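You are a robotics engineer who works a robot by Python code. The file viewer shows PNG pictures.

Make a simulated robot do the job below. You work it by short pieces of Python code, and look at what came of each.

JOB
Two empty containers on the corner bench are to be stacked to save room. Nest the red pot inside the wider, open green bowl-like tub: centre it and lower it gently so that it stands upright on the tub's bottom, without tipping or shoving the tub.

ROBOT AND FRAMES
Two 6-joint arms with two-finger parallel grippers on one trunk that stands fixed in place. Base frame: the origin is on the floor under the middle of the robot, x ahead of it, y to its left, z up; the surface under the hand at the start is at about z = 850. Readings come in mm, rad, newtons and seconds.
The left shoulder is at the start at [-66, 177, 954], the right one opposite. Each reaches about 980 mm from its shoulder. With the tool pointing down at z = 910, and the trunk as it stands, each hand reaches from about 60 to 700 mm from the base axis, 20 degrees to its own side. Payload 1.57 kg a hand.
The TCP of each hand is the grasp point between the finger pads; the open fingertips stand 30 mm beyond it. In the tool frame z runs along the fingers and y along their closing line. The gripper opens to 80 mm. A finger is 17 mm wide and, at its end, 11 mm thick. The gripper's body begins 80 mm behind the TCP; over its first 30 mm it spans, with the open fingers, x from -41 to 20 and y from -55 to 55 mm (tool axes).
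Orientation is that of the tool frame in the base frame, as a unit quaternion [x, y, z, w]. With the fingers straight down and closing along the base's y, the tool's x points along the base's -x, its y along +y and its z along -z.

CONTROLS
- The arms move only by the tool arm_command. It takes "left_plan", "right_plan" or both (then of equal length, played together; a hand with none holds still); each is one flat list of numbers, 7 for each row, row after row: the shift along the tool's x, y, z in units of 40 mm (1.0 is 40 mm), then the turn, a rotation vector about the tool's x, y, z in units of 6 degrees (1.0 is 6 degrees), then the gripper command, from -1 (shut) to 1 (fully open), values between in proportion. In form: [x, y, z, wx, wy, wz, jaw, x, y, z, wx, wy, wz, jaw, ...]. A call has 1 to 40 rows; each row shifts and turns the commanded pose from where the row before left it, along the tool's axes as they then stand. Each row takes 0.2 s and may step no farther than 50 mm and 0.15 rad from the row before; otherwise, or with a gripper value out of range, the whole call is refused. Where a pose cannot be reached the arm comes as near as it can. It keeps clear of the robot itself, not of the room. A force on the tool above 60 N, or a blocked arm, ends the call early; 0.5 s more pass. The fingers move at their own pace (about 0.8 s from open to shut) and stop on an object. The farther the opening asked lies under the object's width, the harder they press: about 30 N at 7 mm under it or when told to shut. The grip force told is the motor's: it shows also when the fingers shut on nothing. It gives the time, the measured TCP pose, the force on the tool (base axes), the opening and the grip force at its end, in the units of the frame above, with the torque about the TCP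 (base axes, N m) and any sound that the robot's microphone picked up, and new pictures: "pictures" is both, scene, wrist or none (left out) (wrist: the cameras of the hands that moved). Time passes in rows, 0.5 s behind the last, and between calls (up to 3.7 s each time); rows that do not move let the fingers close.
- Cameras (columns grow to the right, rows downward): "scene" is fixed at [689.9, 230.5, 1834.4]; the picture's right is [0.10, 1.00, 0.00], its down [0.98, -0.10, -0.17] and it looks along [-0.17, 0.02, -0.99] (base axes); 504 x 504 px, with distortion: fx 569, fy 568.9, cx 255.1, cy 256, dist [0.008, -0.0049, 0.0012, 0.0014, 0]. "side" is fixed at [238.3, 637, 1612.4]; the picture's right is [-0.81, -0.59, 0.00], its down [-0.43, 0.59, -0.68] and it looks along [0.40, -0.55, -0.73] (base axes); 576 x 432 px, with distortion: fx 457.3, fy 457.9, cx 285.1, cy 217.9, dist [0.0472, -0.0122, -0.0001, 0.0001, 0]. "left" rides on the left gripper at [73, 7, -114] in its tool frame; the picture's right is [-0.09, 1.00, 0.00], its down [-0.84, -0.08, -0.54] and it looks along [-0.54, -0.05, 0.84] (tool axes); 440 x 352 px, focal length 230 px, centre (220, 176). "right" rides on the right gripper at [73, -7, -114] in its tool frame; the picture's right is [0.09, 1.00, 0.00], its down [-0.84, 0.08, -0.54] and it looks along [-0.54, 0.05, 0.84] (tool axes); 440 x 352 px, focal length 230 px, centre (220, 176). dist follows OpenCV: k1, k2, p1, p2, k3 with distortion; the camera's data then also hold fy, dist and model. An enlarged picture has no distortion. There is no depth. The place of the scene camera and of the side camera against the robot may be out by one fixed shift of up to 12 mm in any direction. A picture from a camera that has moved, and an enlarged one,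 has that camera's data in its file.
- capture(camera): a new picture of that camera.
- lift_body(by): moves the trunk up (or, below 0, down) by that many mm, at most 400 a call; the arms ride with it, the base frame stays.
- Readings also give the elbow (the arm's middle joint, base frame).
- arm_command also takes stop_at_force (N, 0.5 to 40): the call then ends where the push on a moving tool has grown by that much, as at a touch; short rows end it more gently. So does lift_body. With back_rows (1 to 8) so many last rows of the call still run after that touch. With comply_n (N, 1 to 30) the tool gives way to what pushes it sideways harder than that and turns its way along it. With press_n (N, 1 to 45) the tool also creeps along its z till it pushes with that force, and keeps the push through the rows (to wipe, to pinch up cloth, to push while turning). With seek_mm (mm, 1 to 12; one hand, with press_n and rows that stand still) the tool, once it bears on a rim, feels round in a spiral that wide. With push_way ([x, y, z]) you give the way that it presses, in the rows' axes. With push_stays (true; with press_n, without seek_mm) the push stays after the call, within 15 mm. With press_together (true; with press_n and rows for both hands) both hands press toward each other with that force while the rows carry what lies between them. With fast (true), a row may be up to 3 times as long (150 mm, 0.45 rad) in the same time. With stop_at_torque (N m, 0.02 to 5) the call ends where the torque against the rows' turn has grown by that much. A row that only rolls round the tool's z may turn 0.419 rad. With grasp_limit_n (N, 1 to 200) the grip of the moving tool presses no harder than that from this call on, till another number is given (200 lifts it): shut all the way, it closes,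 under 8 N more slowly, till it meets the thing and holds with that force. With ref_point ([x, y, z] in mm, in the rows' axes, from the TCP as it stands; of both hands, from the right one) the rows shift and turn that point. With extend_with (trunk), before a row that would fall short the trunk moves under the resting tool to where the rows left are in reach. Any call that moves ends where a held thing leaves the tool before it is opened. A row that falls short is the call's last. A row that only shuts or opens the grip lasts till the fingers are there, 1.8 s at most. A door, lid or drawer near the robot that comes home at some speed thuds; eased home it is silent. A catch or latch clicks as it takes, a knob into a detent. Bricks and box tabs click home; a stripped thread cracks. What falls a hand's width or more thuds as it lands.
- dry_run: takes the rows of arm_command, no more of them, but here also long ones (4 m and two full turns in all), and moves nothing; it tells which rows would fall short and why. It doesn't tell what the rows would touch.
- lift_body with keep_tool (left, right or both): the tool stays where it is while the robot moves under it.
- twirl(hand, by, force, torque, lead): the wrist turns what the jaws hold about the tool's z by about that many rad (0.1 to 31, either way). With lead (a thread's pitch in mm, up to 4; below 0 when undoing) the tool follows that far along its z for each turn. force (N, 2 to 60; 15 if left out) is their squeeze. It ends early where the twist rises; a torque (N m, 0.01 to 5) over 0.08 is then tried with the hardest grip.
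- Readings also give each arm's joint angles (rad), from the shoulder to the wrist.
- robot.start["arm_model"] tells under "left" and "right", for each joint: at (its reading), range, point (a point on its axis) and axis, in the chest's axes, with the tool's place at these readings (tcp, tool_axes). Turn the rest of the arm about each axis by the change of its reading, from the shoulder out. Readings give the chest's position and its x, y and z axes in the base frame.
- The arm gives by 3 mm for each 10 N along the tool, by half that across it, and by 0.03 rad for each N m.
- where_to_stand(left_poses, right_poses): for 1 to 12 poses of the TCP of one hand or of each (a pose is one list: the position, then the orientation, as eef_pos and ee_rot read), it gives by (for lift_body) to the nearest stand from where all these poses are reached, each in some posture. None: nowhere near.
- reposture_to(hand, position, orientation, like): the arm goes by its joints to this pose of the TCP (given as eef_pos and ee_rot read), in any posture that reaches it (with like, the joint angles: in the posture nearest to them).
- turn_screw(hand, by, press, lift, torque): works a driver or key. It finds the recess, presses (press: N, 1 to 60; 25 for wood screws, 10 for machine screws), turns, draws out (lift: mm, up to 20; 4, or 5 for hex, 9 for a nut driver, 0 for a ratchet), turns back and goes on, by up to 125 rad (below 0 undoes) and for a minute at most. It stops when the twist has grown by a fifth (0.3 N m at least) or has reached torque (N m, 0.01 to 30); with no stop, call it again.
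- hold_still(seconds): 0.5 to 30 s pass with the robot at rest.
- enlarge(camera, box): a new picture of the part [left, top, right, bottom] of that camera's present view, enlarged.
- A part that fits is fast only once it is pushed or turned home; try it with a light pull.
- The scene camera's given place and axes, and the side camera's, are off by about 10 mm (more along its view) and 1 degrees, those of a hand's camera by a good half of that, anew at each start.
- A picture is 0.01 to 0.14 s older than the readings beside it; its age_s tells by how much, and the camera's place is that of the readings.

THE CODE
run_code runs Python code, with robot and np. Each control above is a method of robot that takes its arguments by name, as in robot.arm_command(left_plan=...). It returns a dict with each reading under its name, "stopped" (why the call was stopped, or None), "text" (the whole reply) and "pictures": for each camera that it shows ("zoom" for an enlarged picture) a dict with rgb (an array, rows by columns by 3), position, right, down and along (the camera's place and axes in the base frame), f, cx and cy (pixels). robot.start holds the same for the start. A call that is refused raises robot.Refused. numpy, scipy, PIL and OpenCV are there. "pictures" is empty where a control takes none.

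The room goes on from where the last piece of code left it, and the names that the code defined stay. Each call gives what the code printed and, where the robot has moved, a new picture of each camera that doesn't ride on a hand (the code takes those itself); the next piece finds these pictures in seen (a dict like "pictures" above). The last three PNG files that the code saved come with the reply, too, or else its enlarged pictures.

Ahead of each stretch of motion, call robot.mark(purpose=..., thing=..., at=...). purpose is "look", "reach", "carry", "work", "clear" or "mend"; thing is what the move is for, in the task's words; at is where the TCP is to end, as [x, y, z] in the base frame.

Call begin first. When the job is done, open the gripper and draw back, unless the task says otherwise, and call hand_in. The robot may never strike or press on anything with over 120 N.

Request:
begin()

```text
The code runs in /workdir/runs/start0.
t: 0.0
left_eef_pos: [353.0, 297.4, 1220.8]
left_ee_rot: [0.0, 1.0, 0.001, 0.0]
left_contact_force: [0.3, -0.1, 0.1]
left_moment: [0.0, -0.02, 0.01]
left_opening: 79.9
left_grasp_force: 0.0
left_joint angles: [0.353, 0.035, 0.0, 0.864, 0.058, 1.414, -0.356]
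left_elbow: [0.8, 183.8, 1291.4]
right_eef_pos: [443.8, 35.1, 1178.9]
right_ee_rot: [-0.001, 1.0, 0.0, 0.0]
right_contact_force: [0.8, 0.4, 0.1]
right_moment: [-0.02, 0.0, 0.0]
right_opening: 80.4
right_grasp_force: 0.0
right_joint angles: [-0.457, 0.426, 0.0, 0.841, -0.075, 1.421, 0.463]
right_elbow: [112.6, -112.0, 1241.7]
trunk travel left (down, up): [-239.0, 89.0]
chest position: [-95.3, -0.6, 959.6]
chest axes: [[0.9861, 0.0002, -0.1661], [-0.0002, 1.0, 0.0], [0.1661, 0.0, 0.9861]]
at 0 s; pictures: scene, side
```

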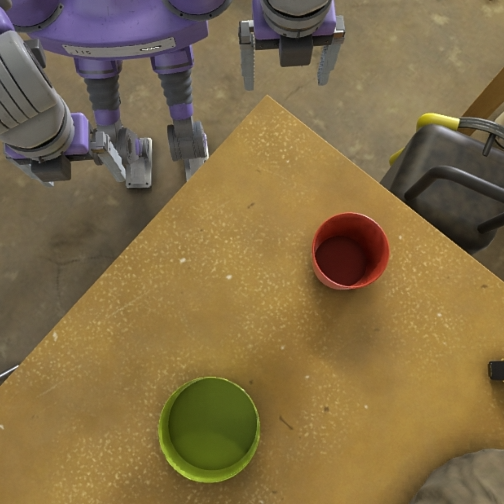

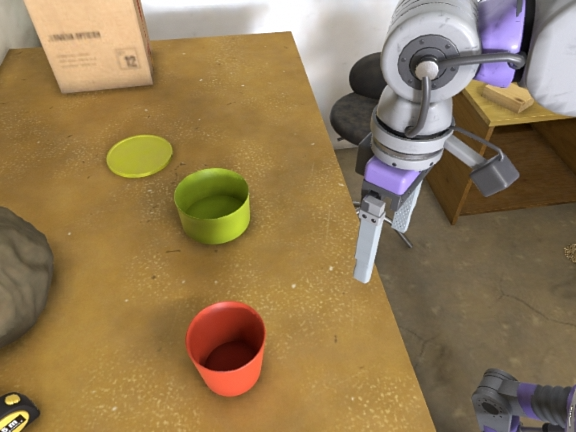

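```python
from PIL import Image
print(robot.start.keys())
for k,v in robot.start['pictures'].items():
    print(k,{a:(b if a!='rgb' else b.shape) for a,b in v.items()})
print(robot.start['arm_model'])
Z={}
Z['sr']=robot.enlarge(camera='scene',box=[295,195,405,305])['pictures']['zoom']
Z['sg']=robot.enlarge(camera='scene',box=[145,365,275,495])['pictures']['zoom']
Z['dr']=robot.enlarge(camera='side',box=[165,290,290,405])['pictures']['zoom']
for k in Z:
    print(k,{a:(b if a!='rgb' else b.shape) for a,b in Z[k].items()})
    Image.fromarray(Z[k]['rgb']).save(k+'.png')
```

```text
dict_keys(['stopped', 'text', 't', 'left_eef_pos', 'left_ee_rot', 'left_contact_force', 'left_moment', 'left_opening', 'left_grasp_force', 'left_joint angles', 'left_elbow', 'right_eef_pos', 'right_ee_rot', 'right_contact_force', 'right_moment', 'right_opening', 'right_grasp_force', 'right_joint angles', 'right_elbow', 'trunk travel left (down, up)', 'chest position', 'chest axes', 'pictures', 'arm_model'])
scene {'position': array([ 689.9,  230.5, 1834.4]), 'right': array([0.0987, 0.9951, 0.    ]), 'down': array([ 0.9813, -0.0974, -0.1658]), 'along': array([-0.165 ,  0.0164, -0.9862]), 'f': 569.0, 'cx': 255.1, 'cy': 256.0, 'fy': 568.9, 'dist': array([ 0.008 , -0.0049,  0.0012,  0.0014,  0.    ]), 'model': 'radial', 'age_s': 0.048, 'rgb': (504, 504, 3)}
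right {'position': array([ 370.5,   27.5, 1294.4]), 'right': array([-9.240e-02,  9.957e-01, -9.000e-04]), 'down': array([0.8363, 0.0781, 0.5426]), 'along': array([ 0.5404,  0.0494, -0.84  ]), 'f': 229.5, 'cx': 220.0, 'cy': 176.0, 'age_s': 0.047, 'rgb': (352, 440, 3)}
left {'position': array([ 279. ,  305.5, 1333.9]), 'right': array([ 9.140e-02,  9.958e-01, -9.000e-04]), 'down': array([ 0.8366, -0.0763,  0.5423]), 'along': array([ 0.54  , -0.0503, -0.8402]), 'f': 229.5, 'cx': 220.0, 'cy': 176.0, 'age_s': 0.046, 'rgb': (352, 440, 3)}
side {'position': array([ 238.3,  637. , 1612.4]), 'right': array([-0.8064, -0.5914,  0.    ]), 'down': array([-0.4316,  0.5885, -0.6836]), 'along': array([ 0.4043, -0.5513, -0.7298]), 'f': 457.3, 'cx': 285.1, 'cy': 217.9, 'fy': 457.9, 'dist': array([ 0.0472, -0.0122, -0.0001,  0.0001,  0.    ]), 'model': 'radial', 'age_s': 0.028, 'rgb': (432, 576, 3)}
{'left': {'at': [0.35203, 0.03526, 0.0, 0.86359, 0.05812, 1.41407, -0.3564], 'range': [[-2.25147, 2.25147], [-0.90757, 1.46608], [0.0, 0.0], [0.48869, 2.9147], [-2.86234, 2.86234], [-2.00713, 2.00713], [-3.00197, 3.00197]], 'point': [[30.0, 176.6, -161.9], [30.0, 176.6, 0.0], [33.4, 177.8, 102.9], [41.3, 180.7, 343.0], [267.4, 263.8, 548.8], [361.3, 298.2, 548.8], [372.1, 298.2, 484.7]], 'axis': [[0.0, 0.0, 1.0], [0.0, 0.0, 0.0], [0.0, 0.0, 0.0], [0.0, 0.0, 0.0], [-0.9387, -0.3448, 0.0], [-0.3442, 0.9371, -0.0581], [-0.1663, 0.0001, 0.9861]], 'slides': [False, False, False, False, False, False, False], 'tcp': [397.8, 298.2, 331.9], 'tool_axes': [[-0.9861, -0.0002, -0.1663], [-0.0002, 1.0, -0.0001], [0.1663, -0.0001, -0.9861]]}, 'right': {'at': [-0.4571, 0.42516, 0.0, 0.84177, -0.07435, 1.4207, 0.46251], 'range': [[-2.25147, 2.25147], [-0.90757, 1.46608], [0.0, 0.0], [0.48869, 2.9147], [-2.86234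, 2.86234], [-2.00713, 2.00713], [-3.00197, 3.00197]], 'point': [[30.0, -176.6, -161.9], [30.0, -176.6, 0.0], [68.1, -157.8, 93.8], [157.0, -114.1, 312.6], [369.1, -9.8, 523.7], [458.8, 34.3, 523.7], [469.6, 34.3, 459.6]], 'axis': [[0.0, 0.0, -1.0], [0.0, 0.0, 0.0], [0.0, 0.0, 0.0], [0.0, 0.0, 0.0], [0.8973, 0.4414, 0.0], [-0.4401, 0.8949, -0.0743], [0.1666, 0.0001, -0.986]], 'slides': [False, False, False, False, False, False, False], 'tcp': [495.5, 34.4, 306.7], 'tool_axes': [[-0.986, -0.0003, -0.1666], [-0.0003, 1.0, 0.0], [0.1666, 0.0001, -0.986]]}}
sr {'position': array([ 689.9,  230.5, 1834.4]), 'right': array([0.0987, 0.9951, 0.    ]), 'down': array([ 0.9813, -0.0974, -0.1658]), 'along': array([-0.165 ,  0.0164, -0.9862]), 'f': 2607.4, 'cx': -182.3, 'cy': 279.5, 'age_s': 0.048, 'rgb': (504, 504, 3)}
sg {'position': array([ 689.9,  230.5, 1834.4]), 'right': array([0.0987, 0.9951, 0.    ]), 'down': array([ 0.9813, -0.0974, -0.1658]), 'along': array([-0.165 ,  0.0164, -0.9862]), 'f': 2206.9, 'cx': 426.8, 'cy': -421.8, 'age_s': 0.048, 'rgb': (504, 504, 3)}
dr {'position': array([ 238.3,  637. , 1612.4]), 'right': array([-0.8064, -0.5914,  0.    ]), 'down': array([-0.4316,  0.5885, -0.6836]), 'along': array([ 0.4043, -0.5513, -0.7298]), 'f': 1749.5, 'cx': 507.3, 'cy': -274.4, 'age_s': 0.028, 'rgb': (435, 576, 3)}
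at 0 s; pictures: sr.png, sg.png, dr.png
```

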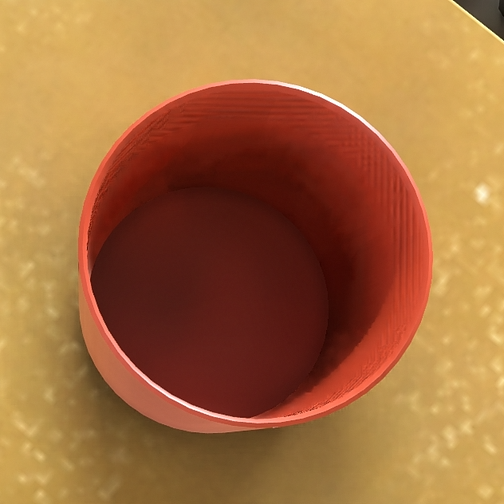

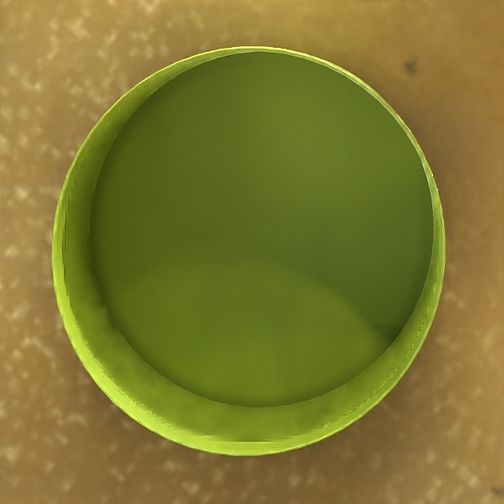

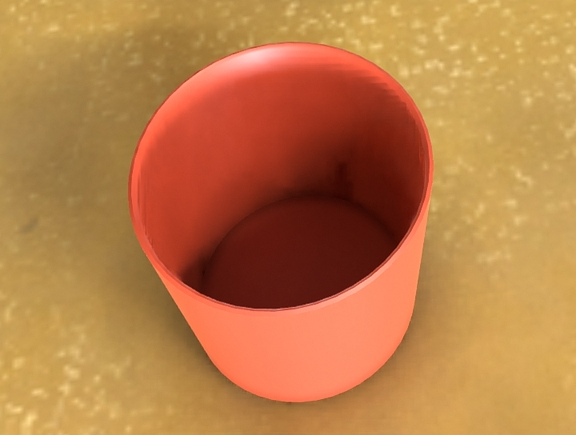

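```python
Z['dg']=robot.enlarge(camera='side',box=[155,158,271,252])['pictures']['zoom']
Image.fromarray(Z['dg']['rgb']).save('dg.png')
print({a:(b if a!='rgb' else b.shape) for a,b in Z['dg'].items()})
for k in ['left','right']:
    Z[k]=robot.capture(camera=k)['pictures'][k]
    Image.fromarray(Z[k]['rgb']).resize((880,704),Image.LANCZOS).save(k+'.png')
```

```text
{'position': array([ 238.3,  637. , 1612.4]), 'right': array([-0.8064, -0.5914,  0.    ]), 'down': array([-0.4316,  0.5885, -0.6836]), 'along': array([ 0.4043, -0.5513, -0.7298]), 'f': 2121.5, 'cx': 621.3, 'cy': 277.2, 'age_s': 0.028, 'rgb': (435, 576, 3)}
at 0 s; pictures: dg.png, left.png, right.png
```

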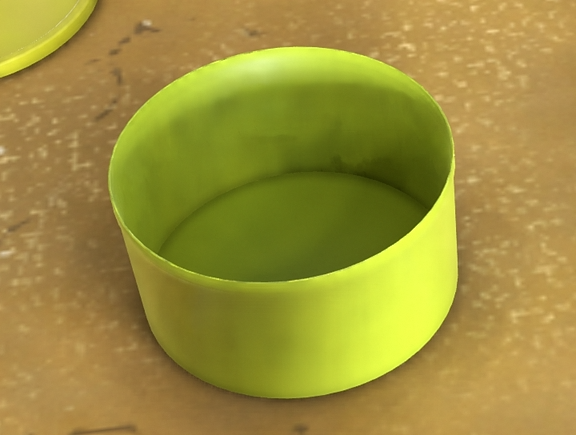

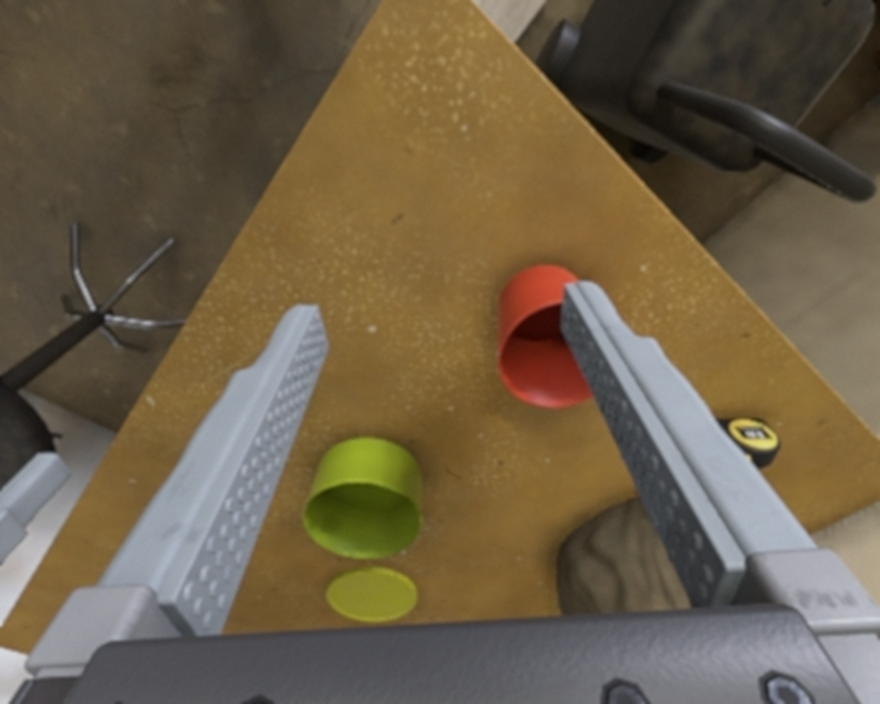

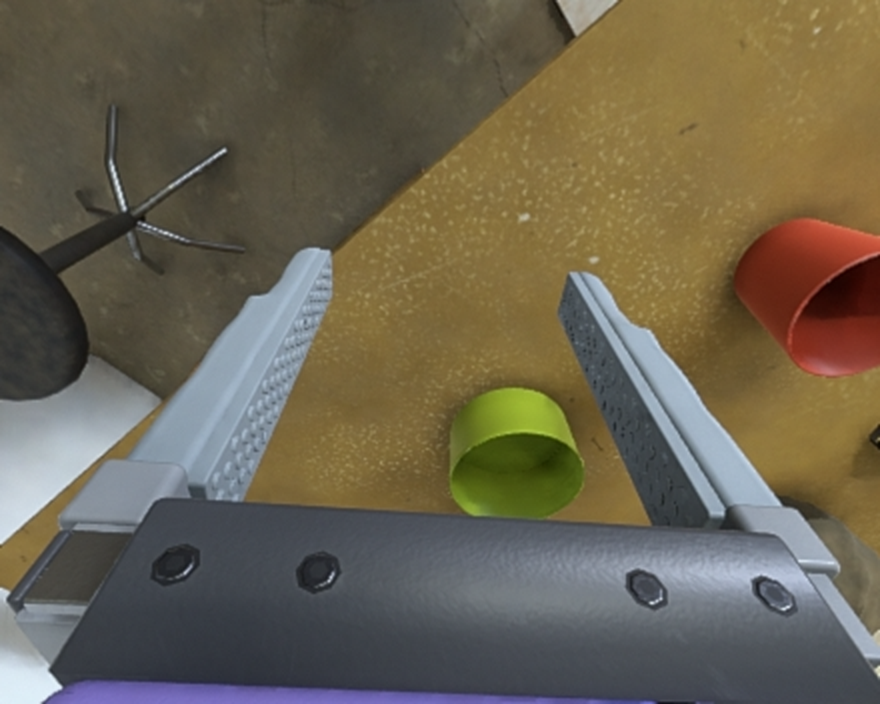

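```python
import cv2
from scipy.optimize import least_squares
from scipy.spatial.transform import Rotation as Rot
def ray(c,u,v):
    d=c['along']+c['right']*(u-c['cx'])/c['f']+c['down']*(v-c['cy'])/c.get('fy',c['f'])
    return d/np.linalg.norm(d)
def onz(c,u,v,z):
    d=ray(c,u,v); return c['position']+d*(z-c['position'][2])/d[2]
def proj(c,P):
    q=np.atleast_2d(P)-c['position']
    w=q@c['along']
    return np.stack([c['cx']+c['f']*(q@c['right'])/w, c['cy']+c.get('fy',c['f'])*(q@c['down'])/w],1)
def circ(P):
    P=np.array(P)[:,:2]
    A=np.c_[2*P,np.ones(len(P))]; s=np.linalg.lstsq(A,(P**2).sum(1),rcond=None)[0]
    r=np.sqrt(s[2]+s[0]**2+s[1]**2)
    return s[0],s[1],r,np.std(np.linalg.norm(P-s[:2],axis=1))
pts={'sr':[(250,79),(432,258),(255,428),(78,250),(128,131),(378,130),(381,379),(130,374)],
'dr':[(298,42),(433,168),(275,313),(128,193),(190,75),(390,75),(380,273),(165,274)],
'sg':[(250,46),(445,250),(250,456),(52,255),(112,105),(387,105),(387,396),(110,398)],
'dg':[(298,47),(455,153),(265,283),(108,180),(180,78),(400,73),(390,246),(150,251)]}
for k in pts:
    for z in [920,935,950,965,980,995]:
        print(k,z,np.round(circ([onz(Z[k],u,v,z) for u,v in pts[k]]),1))
Z['lr']=robot.enlarge(camera='left',box=[225,122,335,210])['pictures']['zoom']
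Z['lg']=robot.enlarge(camera='left',box=[132,208,232,288])['pictures']['zoom']
Z['rg']=robot.enlarge(camera='right',box=[208,186,308,266])['pictures']['zoom']
for k in ['lr','lg','rg']:
    Image.fromarray(Z[k]['rgb']).save(k+'.png')
    print(k,{a:(b if a!='rgb' else b.shape) for a,b in Z[k].items()})
```

```text
sr 920 [5.423e+02 4.018e+02 6.310e+01 2.000e-01]
sr 935 [5.447e+02 3.990e+02 6.200e+01 2.000e-01]
sr 950 [5.471e+02 3.962e+02 6.100e+01 2.000e-01]
sr 965 [5.496e+02 3.934e+02 6.000e+01 2.000e-01]
sr 980 [5.520e+02 3.906e+02 5.890e+01 2.000e-01]
sr 995 [5.544e+02 3.878e+02 5.790e+01 2.000e-01]
dr 920 [5.441e+02 3.874e+02 6.600e+01 4.000e-01]
dr 935 [5.375e+02 3.928e+02 6.460e+01 3.000e-01]
dr 950 [5.309e+02 3.982e+02 6.320e+01 3.000e-01]
dr 965 [5.242e+02 4.036e+02 6.170e+01 3.000e-01]
dr 980 [5.176e+02 4.091e+02 6.030e+01 3.000e-01]
dr 995 [5.110e+02 4.145e+02 5.890e+01 3.000e-01]
sg 920 [8.001e+02 1.480e+02 7.880e+01 3.000e-01]
sg 935 [7.983e+02 1.493e+02 7.750e+01 3.000e-01]
sg 950 [7.965e+02 1.507e+02 7.620e+01 3.000e-01]
sg 965 [7.947e+02 1.520e+02 7.490e+01 3.000e-01]
sg 980 [7.929e+02 1.534e+02 7.360e+01 2.000e-01]
sg 995 [7.911e+02 1.547e+02 7.230e+01 2.000e-01]
dg 920 [7.964e+02 1.469e+02 8.040e+01 6.000e-01]
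dg 935 [7.843e+02 1.575e+02 7.860e+01 6.000e-01]
dg 950 [7.722e+02 1.681e+02 7.690e+01 6.000e-01]
dg 965 [7.601e+02 1.788e+02 7.520e+01 6.000e-01]
dg 980 [7.481e+02 1.894e+02 7.340e+01 6.000e-01]
dg 995 [7.36e+02 2.00e+02 7.17e+01 5.00e-01]
lr {'position': array([ 279. ,  305.5, 1333.9]), 'right': array([ 9.140e-02,  9.958e-01, -9.000e-04]), 'down': array([ 0.8366, -0.0763,  0.5423]), 'along': array([ 0.54  , -0.0503, -0.8402]), 'f': 917.9, 'cx': -20.0, 'cy': 216.0, 'age_s': 0.046, 'rgb': (352, 440, 3)}
lg {'position': array([ 279. ,  305.5, 1333.9]), 'right': array([ 9.140e-02,  9.958e-01, -9.000e-04]), 'down': array([ 0.8366, -0.0763,  0.5423]), 'along': array([ 0.54  , -0.0503, -0.8402]), 'f': 1009.7, 'cx': 387.2, 'cy': -140.8, 'age_s': 0.046, 'rgb': (352, 440, 3)}
rg {'position': array([ 370.5,   27.5, 1294.4]), 'right': array([-9.240e-02,  9.957e-01, -9.000e-04]), 'down': array([0.8363, 0.0781, 0.5426]), 'along': array([ 0.5404,  0.0494, -0.84  ]), 'f': 1009.7, 'cx': 52.8, 'cy': -44.0, 'age_s': 0.047, 'rgb': (352, 440, 3)}
at 0 s; pictures: lr.png, lg.png, rg.png
```

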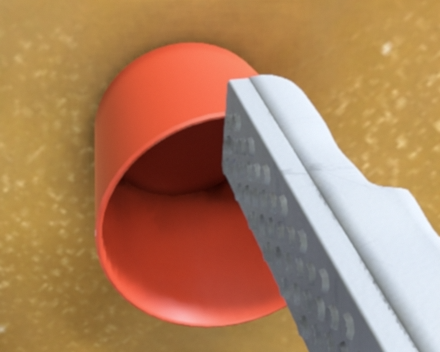

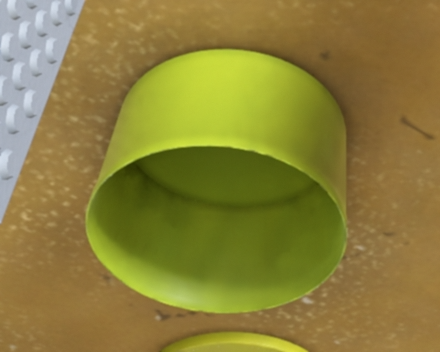

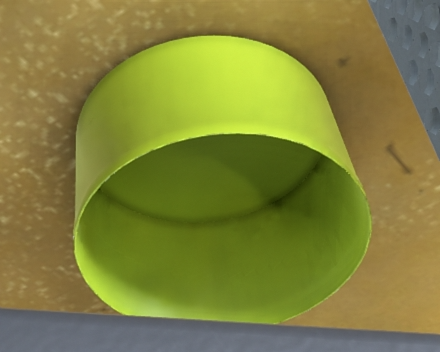

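```python
S=robot.start['pictures']
feat={'A':{'scene':(250,205),'side':(337,339),'left':(198.5,108.5),'right':(343.5,65)},
'B':{'scene':(229,277),'side':(293,286),'left':(186,164),'right':(297,129.5)},
'C':{'scene':(183,260),'side':(329,269),'right':(261.5,108.5)},
'D':{'scene':(286,423),'side':(176,251),'left':(228.5,238.5),'right':(298,221)},
'E':{'scene':(250,382),'side':(211,265),'left':(206,220.5),'right':(286,200)}}
tiles=[];FZ={}
for n,d in feat.items():
    row=[]
    for cam in ['scene','side','left','right']:
        if cam in d:
            u,v=d[cam]
            H,W=S[cam]['rgb'].shape[:2]
            w,h=W/12,H/12
            z=robot.enlarge(camera=cam,box=[int(u-w),int(v-h),int(u+w),int(v+h)])['pictures']['zoom']
            FZ[n,cam]=z
            hh,ww=z['rgb'].shape[:2]
            x0,y0=ww//2-100,hh//2-80
            z['off']=(x0,y0)
            row.append(z['rgb'][y0:y0+160,x0:x0+200])
        else: row.append(np.zeros((160,200,3),np.uint8))
    tiles.append(np.hstack(row))
Image.fromarray(np.vstack(tiles)).save('tiles.png')
Z['rr']=robot.enlarge(camera='right',box=[330,102,440,190])['pictures']['zoom']
Image.fromarray(Z['rr']['rgb']).save('rr.png')
Z['sf']=robot.enlarge(camera='scene',box=[225,0,355,130])['pictures']['zoom']
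Image.fromarray(Z['sf']['rgb']).save('sf.png')
```

```text
at 0 s; pictures: tiles.png, rr.png, sf.png
```

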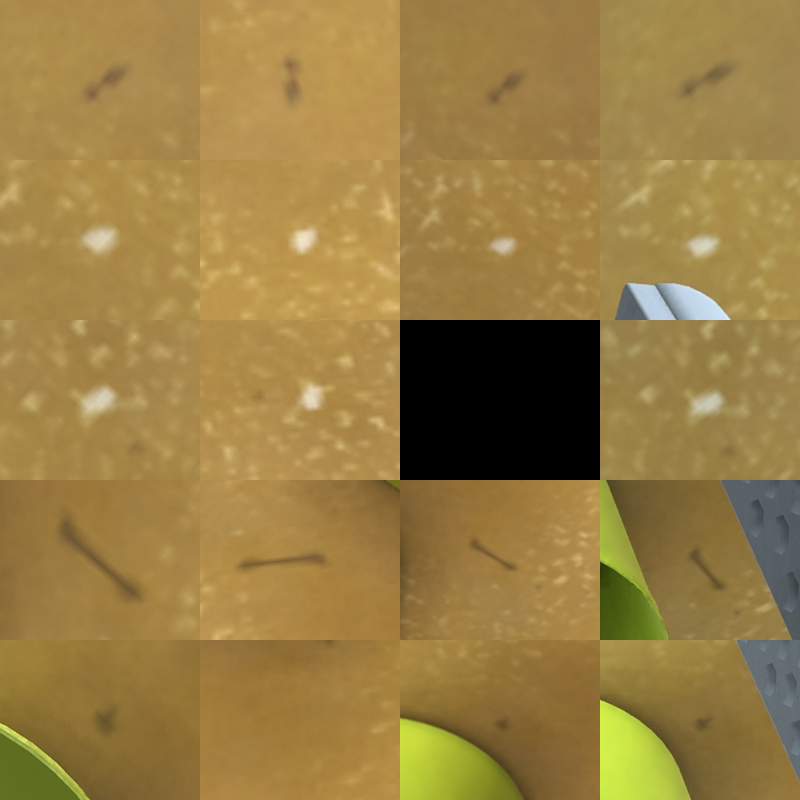

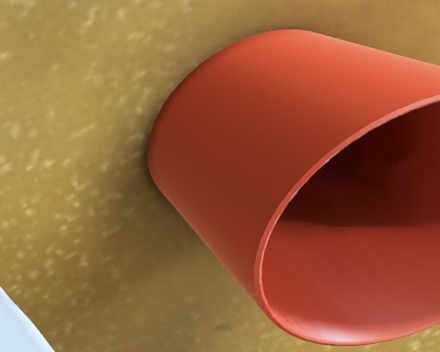

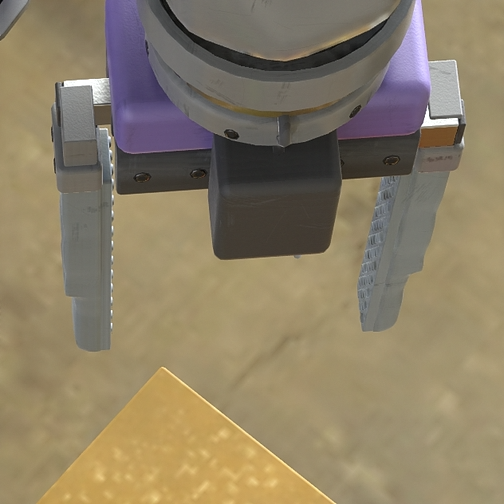

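```python
cams=['scene','side','left','right']
tp={'A':[(106,82),(292,81),(506,87),(708,80)],'B':[(99,240),(304,240),(503,246),(703,246)],'C':[(98,401),(312,397),None,(706,404)],
'D':[(101,562),(282,562),(494,555),(707,570)],'E':[(106,720),None,(503,724),(703,723)]}
obs=[]
for i,n in enumerate(tp):
    for j,cam in enumerate(cams):
        if tp[n][j] is None: continue
        z=FZ[n,cam]; u=tp[n][j][0]-200*j+z['off'][0]; v=tp[n][j][1]-160*i+z['off'][1]
        obs.append((n,cam,z,u,v))
        print(n,cam,np.round(onz(z,u,v,850),1))
# circles: name, cam, pic, points
cobs=[('rr','scene',Z['sr'],pts['sr']),('rr','side',Z['dr'],pts['dr']),
('gr','scene',Z['sg'],pts['sg']),('gr','side',Z['dg'],pts['dg']),
('rr','left',Z['lr'],[(96,232),(109,181),(150,137),(200,116),(120,289),(165,319),(210,327),(260,319)]),
('rr','right',Z['rr'],[(254,275),(272,213),(325,156),(390,113),(435,96),(275,322),(330,345),(400,339)]),
('gr','left',Z['lg'],[(86,222),(112,172),(205,145),(300,170),(347,235),(315,288),(225,313),(125,283)]),
('gr','right',Z['rg'],[(75,245),(105,181),(230,132),(330,159),(371,222),(335,292),(100,299)]),
('rb','side',Z['dr'],[(215,367),(250,393),(298,403),(350,391),(390,362)]),
('rb','left',Z['lr'],[(103,100),(135,60),(190,42),(240,57)]),
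('rb','right',Z['rr'],[(148,160),(165,105),(210,57),(275,30)]),
('gb','side',Z['dg'],[(155,338),(205,383),(285,398),(375,379),(440,327)]),
('gb','left',Z['lg'],[(128,95),(165,62),(225,49),(290,64),(337,105)]),
('gb','right',Z['rg'],[(83,110),(130,58),(215,35),(280,50),(320,85)]),
('gi','scene',Z['sg'],[(91,225),(260,407),(130,345),(390,340),(433,235),(130,118)]),
('ri','scene',Z['sr'],[(205,186),(328,300),(292,217),(125,220),(300,381)]),
]
cn=['rr','rb','gr','gb','gi','ri']
def adj(c,p):
    R=Rot.from_rotvec(p[3:]).as_matrix()
    d=dict(c); d['position']=c['position']+p[:3]
    for k in ['right','down','along']: d[k]=R@c[k]
    return d
def unpack(x):
    cp={c:x[6*i:6*i+6] for i,c in enumerate(cams)}
    zt=x[24]; F={n:np.r_[x[25+2*i:27+2*i],zt] for i,n in enumerate(tp)}
    rx,ry,rz,rr,rb,gx,gy,gz,gr,gb,gi,ri=x[35:]
    C={'rr':(rx,ry,rz,rr),'rb':(rx,ry,zt+2,rb),'gr':(gx,gy,gz,gr),'gb':(gx,gy,zt+2,gb),'gi':(gx,gy,zt+4,gi),'ri':(rx,ry,zt+4,ri)}
    return cp,zt,F,C
th=np.linspace(0,2*np.pi,1441)
def cres(c,C,P):
    x,y,z,r=C
    out=[]
    for u,v in P:
        q=onz(c,u,v,z); e=np.hypot(q[0]-x,q[1]-y)-r
        qu=onz(c,u+1,v,z); qv=onz(c,u,v+1,z)
        g=np.hypot(np.hypot(qu[0]-x,qu[1]-y)-r-e,np.hypot(qv[0]-x,qv[1]-y)-r-e)
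        out.append(e/g)
    return out
def res(x):
    cp,zt,F,C=unpack(x); r=[]
    for c in cams:
        s,a=(8,0.012) if c in('scene','side') else (3,0.007)
        r+=list(cp[c][:3]/s)+list(cp[c][3:]/a)
    r.append((zt-850)/6)
    for n,cam,z,u,v in obs: r+=list((proj(adj(z,cp[cam]),F[n])[0]-[u,v])/2.0)
    for n,cam,z,P in cobs: r+=list(np.array(cres(adj(z,cp[cam]),C[n],P))/2.0)
    return np.array(r)
x0=np.r_[np.zeros(24),850,np.concatenate([onz(z,u,v,850)[:2] for n,cam,z,u,v in obs if cam=='scene']),540,395,970,60,48,795,150,930,78,75,72,45]
s=least_squares(res,x0,x_scale='jac')
np.set_printoptions(suppress=True,precision=3,linewidth=150)
cp,zt,F,C=unpack(s.x)
print(cp,zt,F,sep='\n'); 
for k in C: print(k,np.round(C[k],1))
print(np.sqrt(np.diag(np.linalg.inv(s.jac.T@s.jac)))[[24]+list(range(35,47))], np.abs(s.fun).max(), s.cost)
```

```text
A scene [433.5 248.6 850. ]
A side [407.4 250.4 850. ]
A left [418.7 247.7 850. ]
A right [404.3 249.3 850. ]
B scene [557.6 197.6 850. ]
B side [536.6 201.2 850. ]
B left [549.4 197.3 850. ]
B right [530.5 199.7 850. ]
C scene [520.1 119.9 850. ]
C side [499.6 120.2 850. ]
C right [494.2 120.3 850. ]
D scene [812.1 270.4 850. ]
D side [795.5 280.8 850. ]
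D left [811.6 277.5 850. ]
D right [782.  274.6 850. ]
E scene [739.3 218.6 850. ]
E left [738.3 222.6 850. ]
E right [711.6 222.6 850. ]
{'scene': array([-5.84 ,  0.98 , 13.176,  0.004,  0.013,  0.015]), 'side': array([  1.72 ,  -0.384, -14.486,  -0.007,  -0.008,  -0.005]), 'left': array([-1.011,  0.384, -3.724,  0.003,  0.01 , -0.004]), 'right': array([ 1.591, -0.467,  3.454,  0.001, -0.01 , -0.001])}
851.8163273756741
{'A': array([410.62 , 250.179, 851.816]), 'B': array([537.924, 200.459, 851.816]), 'C': array([501.071, 120.877, 851.816]), 'D': array([794.234, 277.594, 851.816]), 'E': array([721.768, 224.369, 851.816])}
rr [526.7 399.8 960.8  61.4]
rb [526.7 399.8 853.8  50.9]
gr [783.7 154.5 934.5  78.3]
gb [783.7 154.5 853.8  75.3]
gi [783.7 154.5 855.8  74. ]
ri [526.7 399.8 855.8  46. ]
[3.97  2.733 2.777 3.287 0.465 0.535 3.98  2.912 3.506 0.593 0.706 0.672 0.535] 1.8107425469637854 23.121682504700505
at 0 s; pictures: none, as the robot has not moved
```

```python
def toolR(az,tilt,sgn):
    # az: direction from grip point to pot centre; tool z leans toward the centre by tilt
    a=np.array([np.cos(az),np.sin(az),0]); z=np.sin(tilt)*a+np.array([0,0,-np.cos(tilt)])
    y=sgn*(np.cos(tilt)*a+np.array([0,0,np.sin(tilt)])); x=np.cross(y,z)
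    return Rot.from_matrix(np.c_[x,y,z])
pot=np.array([526.7,399.8]); tub=np.array([783.7,154.5])
for azd in [0,-20,-45,20,45]:
  for sgn in [1,-1]:
    az=np.radians(azd); R=toolR(az,np.radians(5.5),sgn); a=np.array([np.cos(az),np.sin(az)])
    q=list(R.as_quat())
    P=[list(np.r_[pot-60*a,z])+q for z in (1030,963,1075)]+[list(np.r_[tub-60*a,z])+q for z in (1075,965)]
    r=robot.where_to_stand(left_poses=P)
    print(azd,sgn,r['text'])
```

```text
0 1 by: None
0 -1 by: None
-20 1 by: None
-20 -1 by: None
-45 1 by: None
-45 -1 by: None
20 1 by: None
20 -1 by: None
45 1 by: None
45 -1 by: None
at 0 s; pictures: scene, side
```

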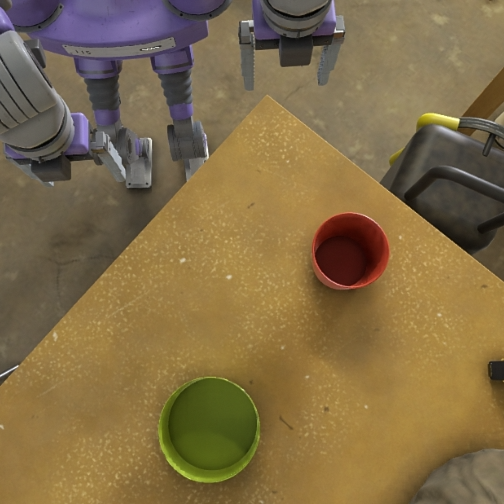

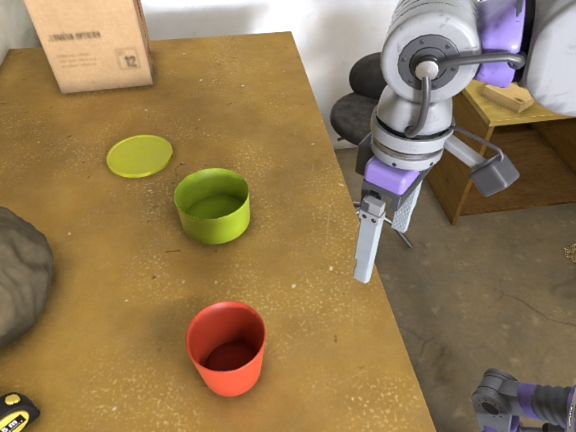

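```python
az=0;a=np.array([1.,0])
for t in [5.5,12,20,30]:
    q=list(toolR(0,np.radians(t),1).as_quat())
    for nm,c,z in [('pot',pot,963),('pot',pot,1075),('tub',tub,1060),('tub',tub,965)]:
        r=robot.where_to_stand(left_poses=[list(np.r_[c-60*a,z])+q])
        print(t,nm,z,r['text'])
def toolR2(az,tilt,lean,sgn):
    return toolR(az,tilt,sgn)*Rot.from_rotvec([0,lean,0])
for azd,sgn in [(90,1),(-90,-1)]:
  for lean in [15,25,35,45,60]:
    az=np.radians(azd); a=np.array([np.cos(az),np.sin(az)])
    R=toolR2(az,np.radians(5.5),-np.radians(lean),sgn); q=list(R.as_quat())
    out=[]
    for nm,c,z in [('pot',pot,963),('pot',pot,1075),('tub',tub,1070),('tub',tub,965)]:
        out.append(robot.where_to_stand(left_poses=[list(np.r_[c-60*a,z])+q])['text'])
    print(azd,lean,R.as_matrix()[:,2],R.as_matrix()[:,0],out)
```

```text
5.5 pot 963 by: 0.0
5.5 pot 1075 by: 0.0
5.5 tub 1060 by: None
5.5 tub 965 by: None
12 pot 963 by: 0.0
12 pot 1075 by: 0.0
12 tub 1060 by: None
12 tub 965 by: None
20 pot 963 by: 0.0
20 pot 1075 by: 0.0
20 tub 1060 by: None
20 tub 965 by: None
30 pot 963 by: 0.0
30 pot 1075 by: 0.0
30 tub 1060 by: None
30 tub 965 by: 0.0
90 15 [ 0.259  0.093 -0.961] [-0.966  0.025 -0.258] ['by: 0.0', 'by: 0.0', 'by: None', 'by: None']
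90 25 [ 0.423  0.087 -0.902] [-0.906  0.041 -0.421] ['by: 0.0', 'by: 0.0', 'by: None', 'by: None']
90 35 [ 0.574  0.079 -0.815] [-0.819  0.055 -0.571] ['by: 0.0', 'by: 0.0', 'by: None', 'by: None']
90 45 [ 0.707  0.068 -0.704] [-0.707  0.068 -0.704] ['by: 0.0', 'by: 0.0', 'by: None', 'by: None']
90 60 [ 0.866  0.048 -0.498] [-0.5    0.083 -0.862] ['by: 0.0', 'by: 0.0', 'by: None', 'by: 0.0']
-90 15 [ 0.259 -0.093 -0.961] [-0.966 -0.025 -0.258] ['by: 0.0', 'by: 0.0', 'by: None', 'by: None']
-90 25 [ 0.423 -0.087 -0.902] [-0.906 -0.041 -0.421] ['by: 0.0', 'by: 0.0', 'by: None', 'by: None']
-90 35 [ 0.574 -0.079 -0.815] [-0.819 -0.055 -0.571] ['by: 0.0', 'by: 0.0', 'by: None', 'by: None']
-90 45 [ 0.707 -0.068 -0.704] [-0.707 -0.068 -0.704] ['by: 0.0', 'by: 0.0', 'by: None', 'by: 0.0']
-90 60 [ 0.866 -0.048 -0.498] [-0.5   -0.083 -0.862] ['by: 0.0', 'by: 0.0', 'by: 0.0', 'by: 0.0']
at 0 s; pictures: scene, side
```

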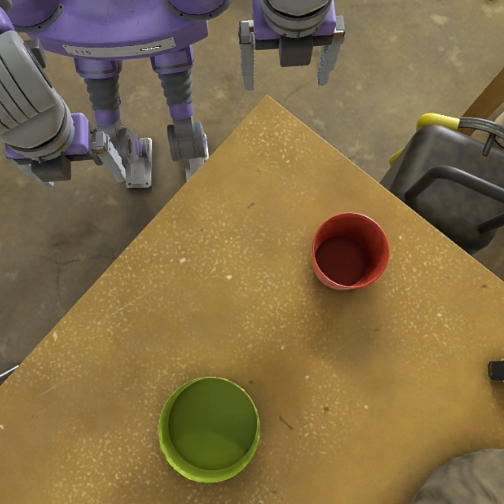

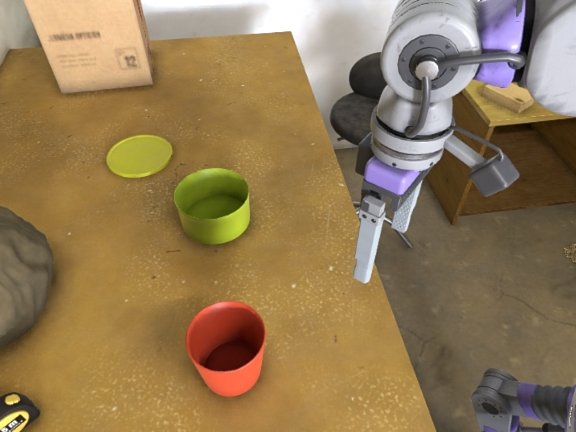

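```python
TILT=np.radians(5.5)
def grip(c,zrim,hd,L,D=21,rw=58.5):
    hd=np.radians(hd);L=np.radians(L)
    R0=toolR(hd-np.pi/2,TILT,-1); M0=R0.as_matrix()
    h=-M0[:,0]; dn=M0[:,2]; left=np.array([-np.sin(hd),np.cos(hd),0])
    R=R0*Rot.from_rotvec([0,-L,0])
    sB=8.5*np.cos(L); sA=-8.5*np.cos(L)-(D+8.5*np.sin(L))*np.tan(L)
    sT=-(sA+sB)/2
    T=np.r_[c,zrim]+left*rw+h*sT+dn*D
    return T-30*R.as_matrix()[:,2],R
CH=np.array(robot.start['chest axes']); CP=np.array(robot.start['chest position'])
def ext(p,R):
    w=CH@(p-220*R.as_matrix()[:,2]-CP)-[30,176.6,0]
    return np.hypot(np.hypot(w[0],w[1])-100,w[2])
for L in [35,40,45,50,55]:
  for hd in [10,20]:
    o=[]
    for z in [964,1010,1040,1060,1075]:
        p,R=grip(tub,z,hd,L)
        o.append((z,round(ext(p,R)),robot.where_to_stand(left_poses=[list(p)+list(R.as_quat())])['by']))
    print(L,hd,np.round(p),np.round(p-220*R.as_matrix()[:,2]),o)
```

```text
35 10 [ 765.  211. 1079.] [ 638.  206. 1258.] [(964, 641, None), (1010, 657, None), (1040, 670, None), (1060, 678, None), (1075, 685, None)]
35 20 [ 756.  207. 1079.] [ 631.  180. 1258.] [(964, 634, None), (1010, 651, None), (1040, 663, None), (1060, 672, None), (1075, 679, None)]
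40 10 [ 765.  211. 1077.] [ 623.  202. 1245.] [(964, 623, 0.0), (1010, 639, None), (1040, 650, None), (1060, 659, None), (1075, 666, None)]
40 20 [ 756.  207. 1077.] [ 618.  174. 1245.] [(964, 617, 0.0), (1010, 633, 0.0), (1040, 645, None), (1060, 653, None), (1075, 660, None)]
45 10 [ 766.  211. 1075.] [ 610.  198. 1230.] [(964, 605, 0.0), (1010, 621, 0.0), (1040, 632, 0.0), (1060, 641, None), (1075, 647, None)]
45 20 [ 756.  207. 1075.] [ 605.  168. 1230.] [(964, 600, 0.0), (1010, 616, 0.0), (1040, 627, 0.0), (1060, 636, 0.0), (1075, 643, None)]
50 10 [ 767.  211. 1073.] [ 599.  195. 1214.] [(964, 590, 0.0), (1010, 604, 0.0), (1040, 615, 0.0), (1060, 623, 0.0), (1075, 630, 0.0)]
50 20 [ 758.  207. 1073.] [ 595.  162. 1214.] [(964, 586, 0.0), (1010, 600, 0.0), (1040, 611, 0.0), (1060, 620, 0.0), (1075, 626, 0.0)]
55 10 [ 769.  211. 1071.] [ 589.  192. 1197.] [(964, 576, 0.0), (1010, 590, 0.0), (1040, 600, 0.0), (1060, 608, 0.0), (1075, 614, 0.0)]
55 20 [ 759.  208. 1071.] [ 586.  157. 1197.] [(964, 573, 0.0), (1010, 586, 0.0), (1040, 597, 0.0), (1060, 605, 0.0), (1075, 611, 0.0)]
at 0 s; pictures: scene, side
```

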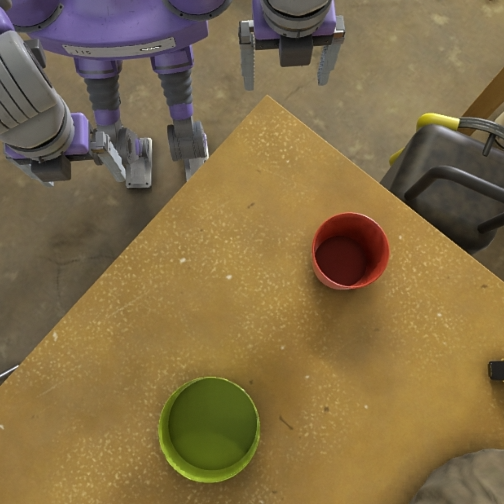

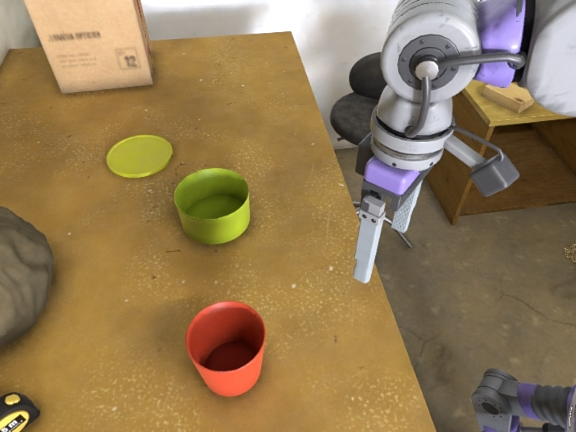

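```python
from scipy.spatial.transform import Slerp
HD,LEAN=12,50
def pose(r): return np.array(r['left_eef_pos'],float),Rot.from_quat(r['left_ee_rot'])
def rows(p0,R0,seq):
    out=[]
    for p,R,j in seq:
        out+=list(R0.inv().apply(p-p0)/40)+list((R0.inv()*R).as_rotvec()/np.radians(6))+[j]
        p0,R0=p,R
    return [float(v) for v in out]
def jaw(mm): return mm/40-1
def ease(t): return 0.5-0.5*np.cos(np.pi*t)
def bez(P,t):
    P=[np.array(p,float) for p in P]
    while len(P)>1: P=[(1-t)*a+t*b for a,b in zip(P[:-1],P[1:])]
    return P[0]
def path(P,R0,R1,n,j0,j1):
    sl=Slerp([0,1],Rot.concatenate([R0,R1]))
    ts=np.linspace(0,1,400); Q=np.array([bez(P,t) for t in ts]); sa=np.r_[0,np.cumsum(np.linalg.norm(np.diff(Q,axis=0),axis=1))]; sa/=sa[-1]
    return [(bez(P,np.interp(ease(i/n),sa,ts)),sl(ease(i/n)),j0+(j1-j0)*ease(i/n)) for i in range(1,n+1)]
p0,R0=pose(robot.start)
pg,Rg=grip(pot,961,HD,LEAN,D=20)
zg=Rg.as_matrix()[:,2]
pre=pg-75*zg+[0,0,10]
s1=path([p0,pre-90*zg,pre],R0,Rg,14,jaw(44),jaw(44))
s2=path([pre,pg],Rg,Rg,4,0,0)
pa,_=grip(tub,1070,HD,LEAN,D=20); pp,_=grip(tub,964,HD,LEAN,D=20)
s3=path([pg,pg+[0,0,130],pa],Rg,Rg,16,0,0)
s4=path([pa,pp],Rg,Rg,5,0,0)
print(pg,pre,pa,pp,Rg.as_matrix())
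print(robot.dry_run(left_plan=rows(p0,R0,s1+s2+s3+s4))['text'])
```

```text
[507.525 455.461 960.287] [ 450.366  448.035 1018.274] [ 764.525  210.161 1069.287] [764.525 210.161 963.287] [[-0.613 -0.207  0.762]
 [-0.205  0.974  0.099]
 [-0.763 -0.096 -0.64 ]]
every row is in reach
at 0 s; pictures: scene, side
```

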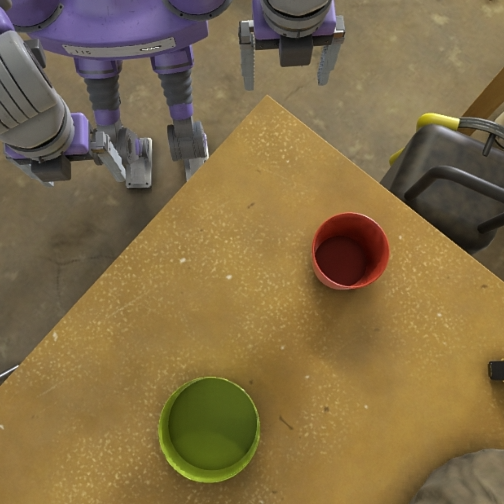

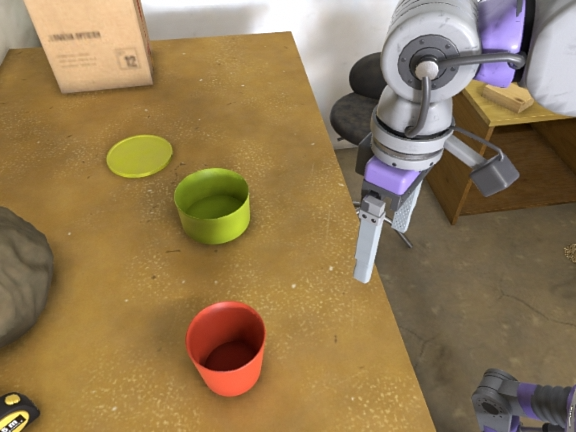

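```python
robot.mark(purpose='reach',thing='red pot',at=[float(v) for v in pg])
r=robot.arm_command(left_plan=rows(p0,R0,s1),pictures='wrist')
print(r['text']); cmd=(pre,Rg)
W1=r['pictures']['left']; r1=r
print(pose(r)[0]-pre,(Rg.inv()*pose(r)[1]).as_rotvec())
def over(c,circles,name,sc=2,pts3=None):
    im=cv2.resize(c['rgb'],None,fx=sc,fy=sc,interpolation=cv2.INTER_CUBIC)
    for x,y,z,rad in circles:
        t=np.linspace(0,2*np.pi,73)
        for u,v in proj(c,np.c_[x+rad*np.cos(t),y+rad*np.sin(t),z+0*t]):
            cv2.circle(im,(int(round(u*sc)),int(round(v*sc))),1,(0,255,255),-1)
    if pts3 is not None:
        for u,v in proj(c,np.array(pts3)): cv2.circle(im,(int(round(u*sc)),int(round(v*sc))),2,(255,0,255),-1)
    Image.fromarray(im).save(name)
def tips(r):
    p,R=pose(r); o=r['left_opening']/2
    return [p+R.apply([x,y,30]) for x in(-8.5,8.5) for y in(-o,o)]
over(W1,[C['rr'],C['rb'],C['gr'],C['gb']],'w1.png',pts3=tips(r))
```

```text
t: 3.3
left_eef_pos: [451.1, 449.2, 1016.2]
left_ee_rot: [-0.113, 0.898, -0.001, 0.425]
left_contact_force: [-0.1, -0.4, 0.6]
left_moment: [0.03, -0.01, 0.0]
left_opening: 43.9
left_grasp_force: 0.0
left_joint angles: [0.682, -0.016, 0.0, 1.845, 0.749, 0.757, -0.756]
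left_elbow: [-12.3, 174.4, 1294.2]
right_eef_pos: [443.8, 35.1, 1178.9]
right_ee_rot: [-0.001, 1.0, 0.0, 0.0]
right_contact_force: [-0.4, 0.8, 0.4]
right_moment: [-0.04, -0.01, 0.0]
right_opening: 80.4
right_grasp_force: 0.1
right_joint angles: [-0.457, 0.426, 0.0, 0.841, -0.075, 1.421, 0.463]
right_elbow: [111.4, -114.4, 1242.3]
left joints allow a turn about the tool's z of: [2.269, -3.665]
trunk travel left (down, up): [-239.0, 89.0]
chest position: [-95.3, -0.6, 959.6]
chest axes: [[0.9861, 0.0, -0.1661], [0.0, 1.0, 0.0], [0.1661, 0.0, 0.9861]]
[ 0.734  1.165 -2.074] [ 0.005 -0.001  0.002]
at 3 s; pictures: scene, side, w1.png
```

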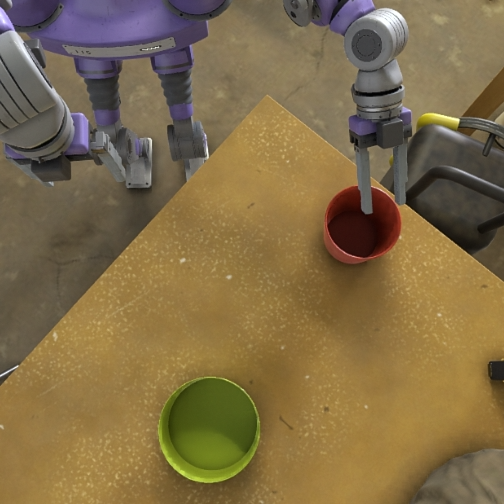

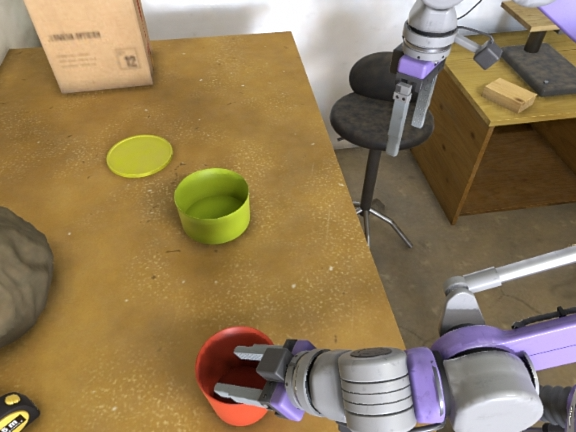

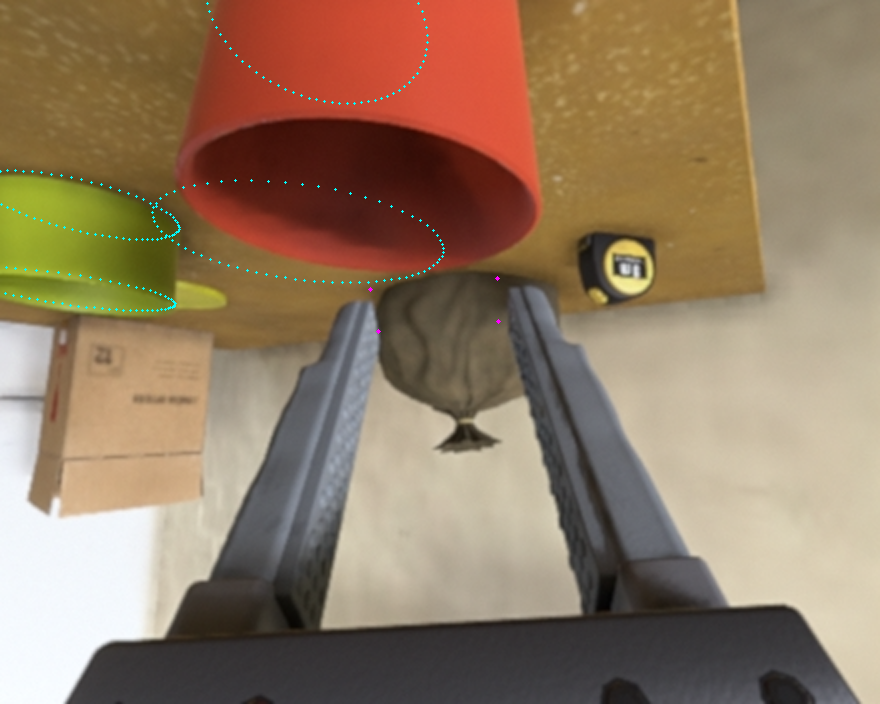

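```python
Z['sr2']=robot.enlarge(camera='scene',box=[307,165,417,275])['pictures']['zoom']
Z['dr2']=robot.enlarge(camera='side',box=[170,317,322,431])['pictures']['zoom']
W1b=robot.capture(camera='left')['pictures']['left']
Image.fromarray(Z['sr2']['rgb']).save('sr2.png');Image.fromarray(Z['dr2']['rgb']).save('dr2.png')
over(W1b,[],'w1b.png',sc=3)
print({a:(b if a!='rgb' else b.shape) for a,b in W1b.items()})
```

```text
{'position': array([ 316.3,  431.2, 1032.9]), 'right': array([-0.147,  0.989, -0.026]), 'down': array([0.115, 0.044, 0.992]), 'along': array([ 0.982,  0.143, -0.12 ]), 'f': 229.5, 'cx': 220.0, 'cy': 176.0, 'age_s': 0.025, 'rgb': (352, 440, 3)}
at 3 s; pictures: sr2.png, dr2.png, w1b.png
```

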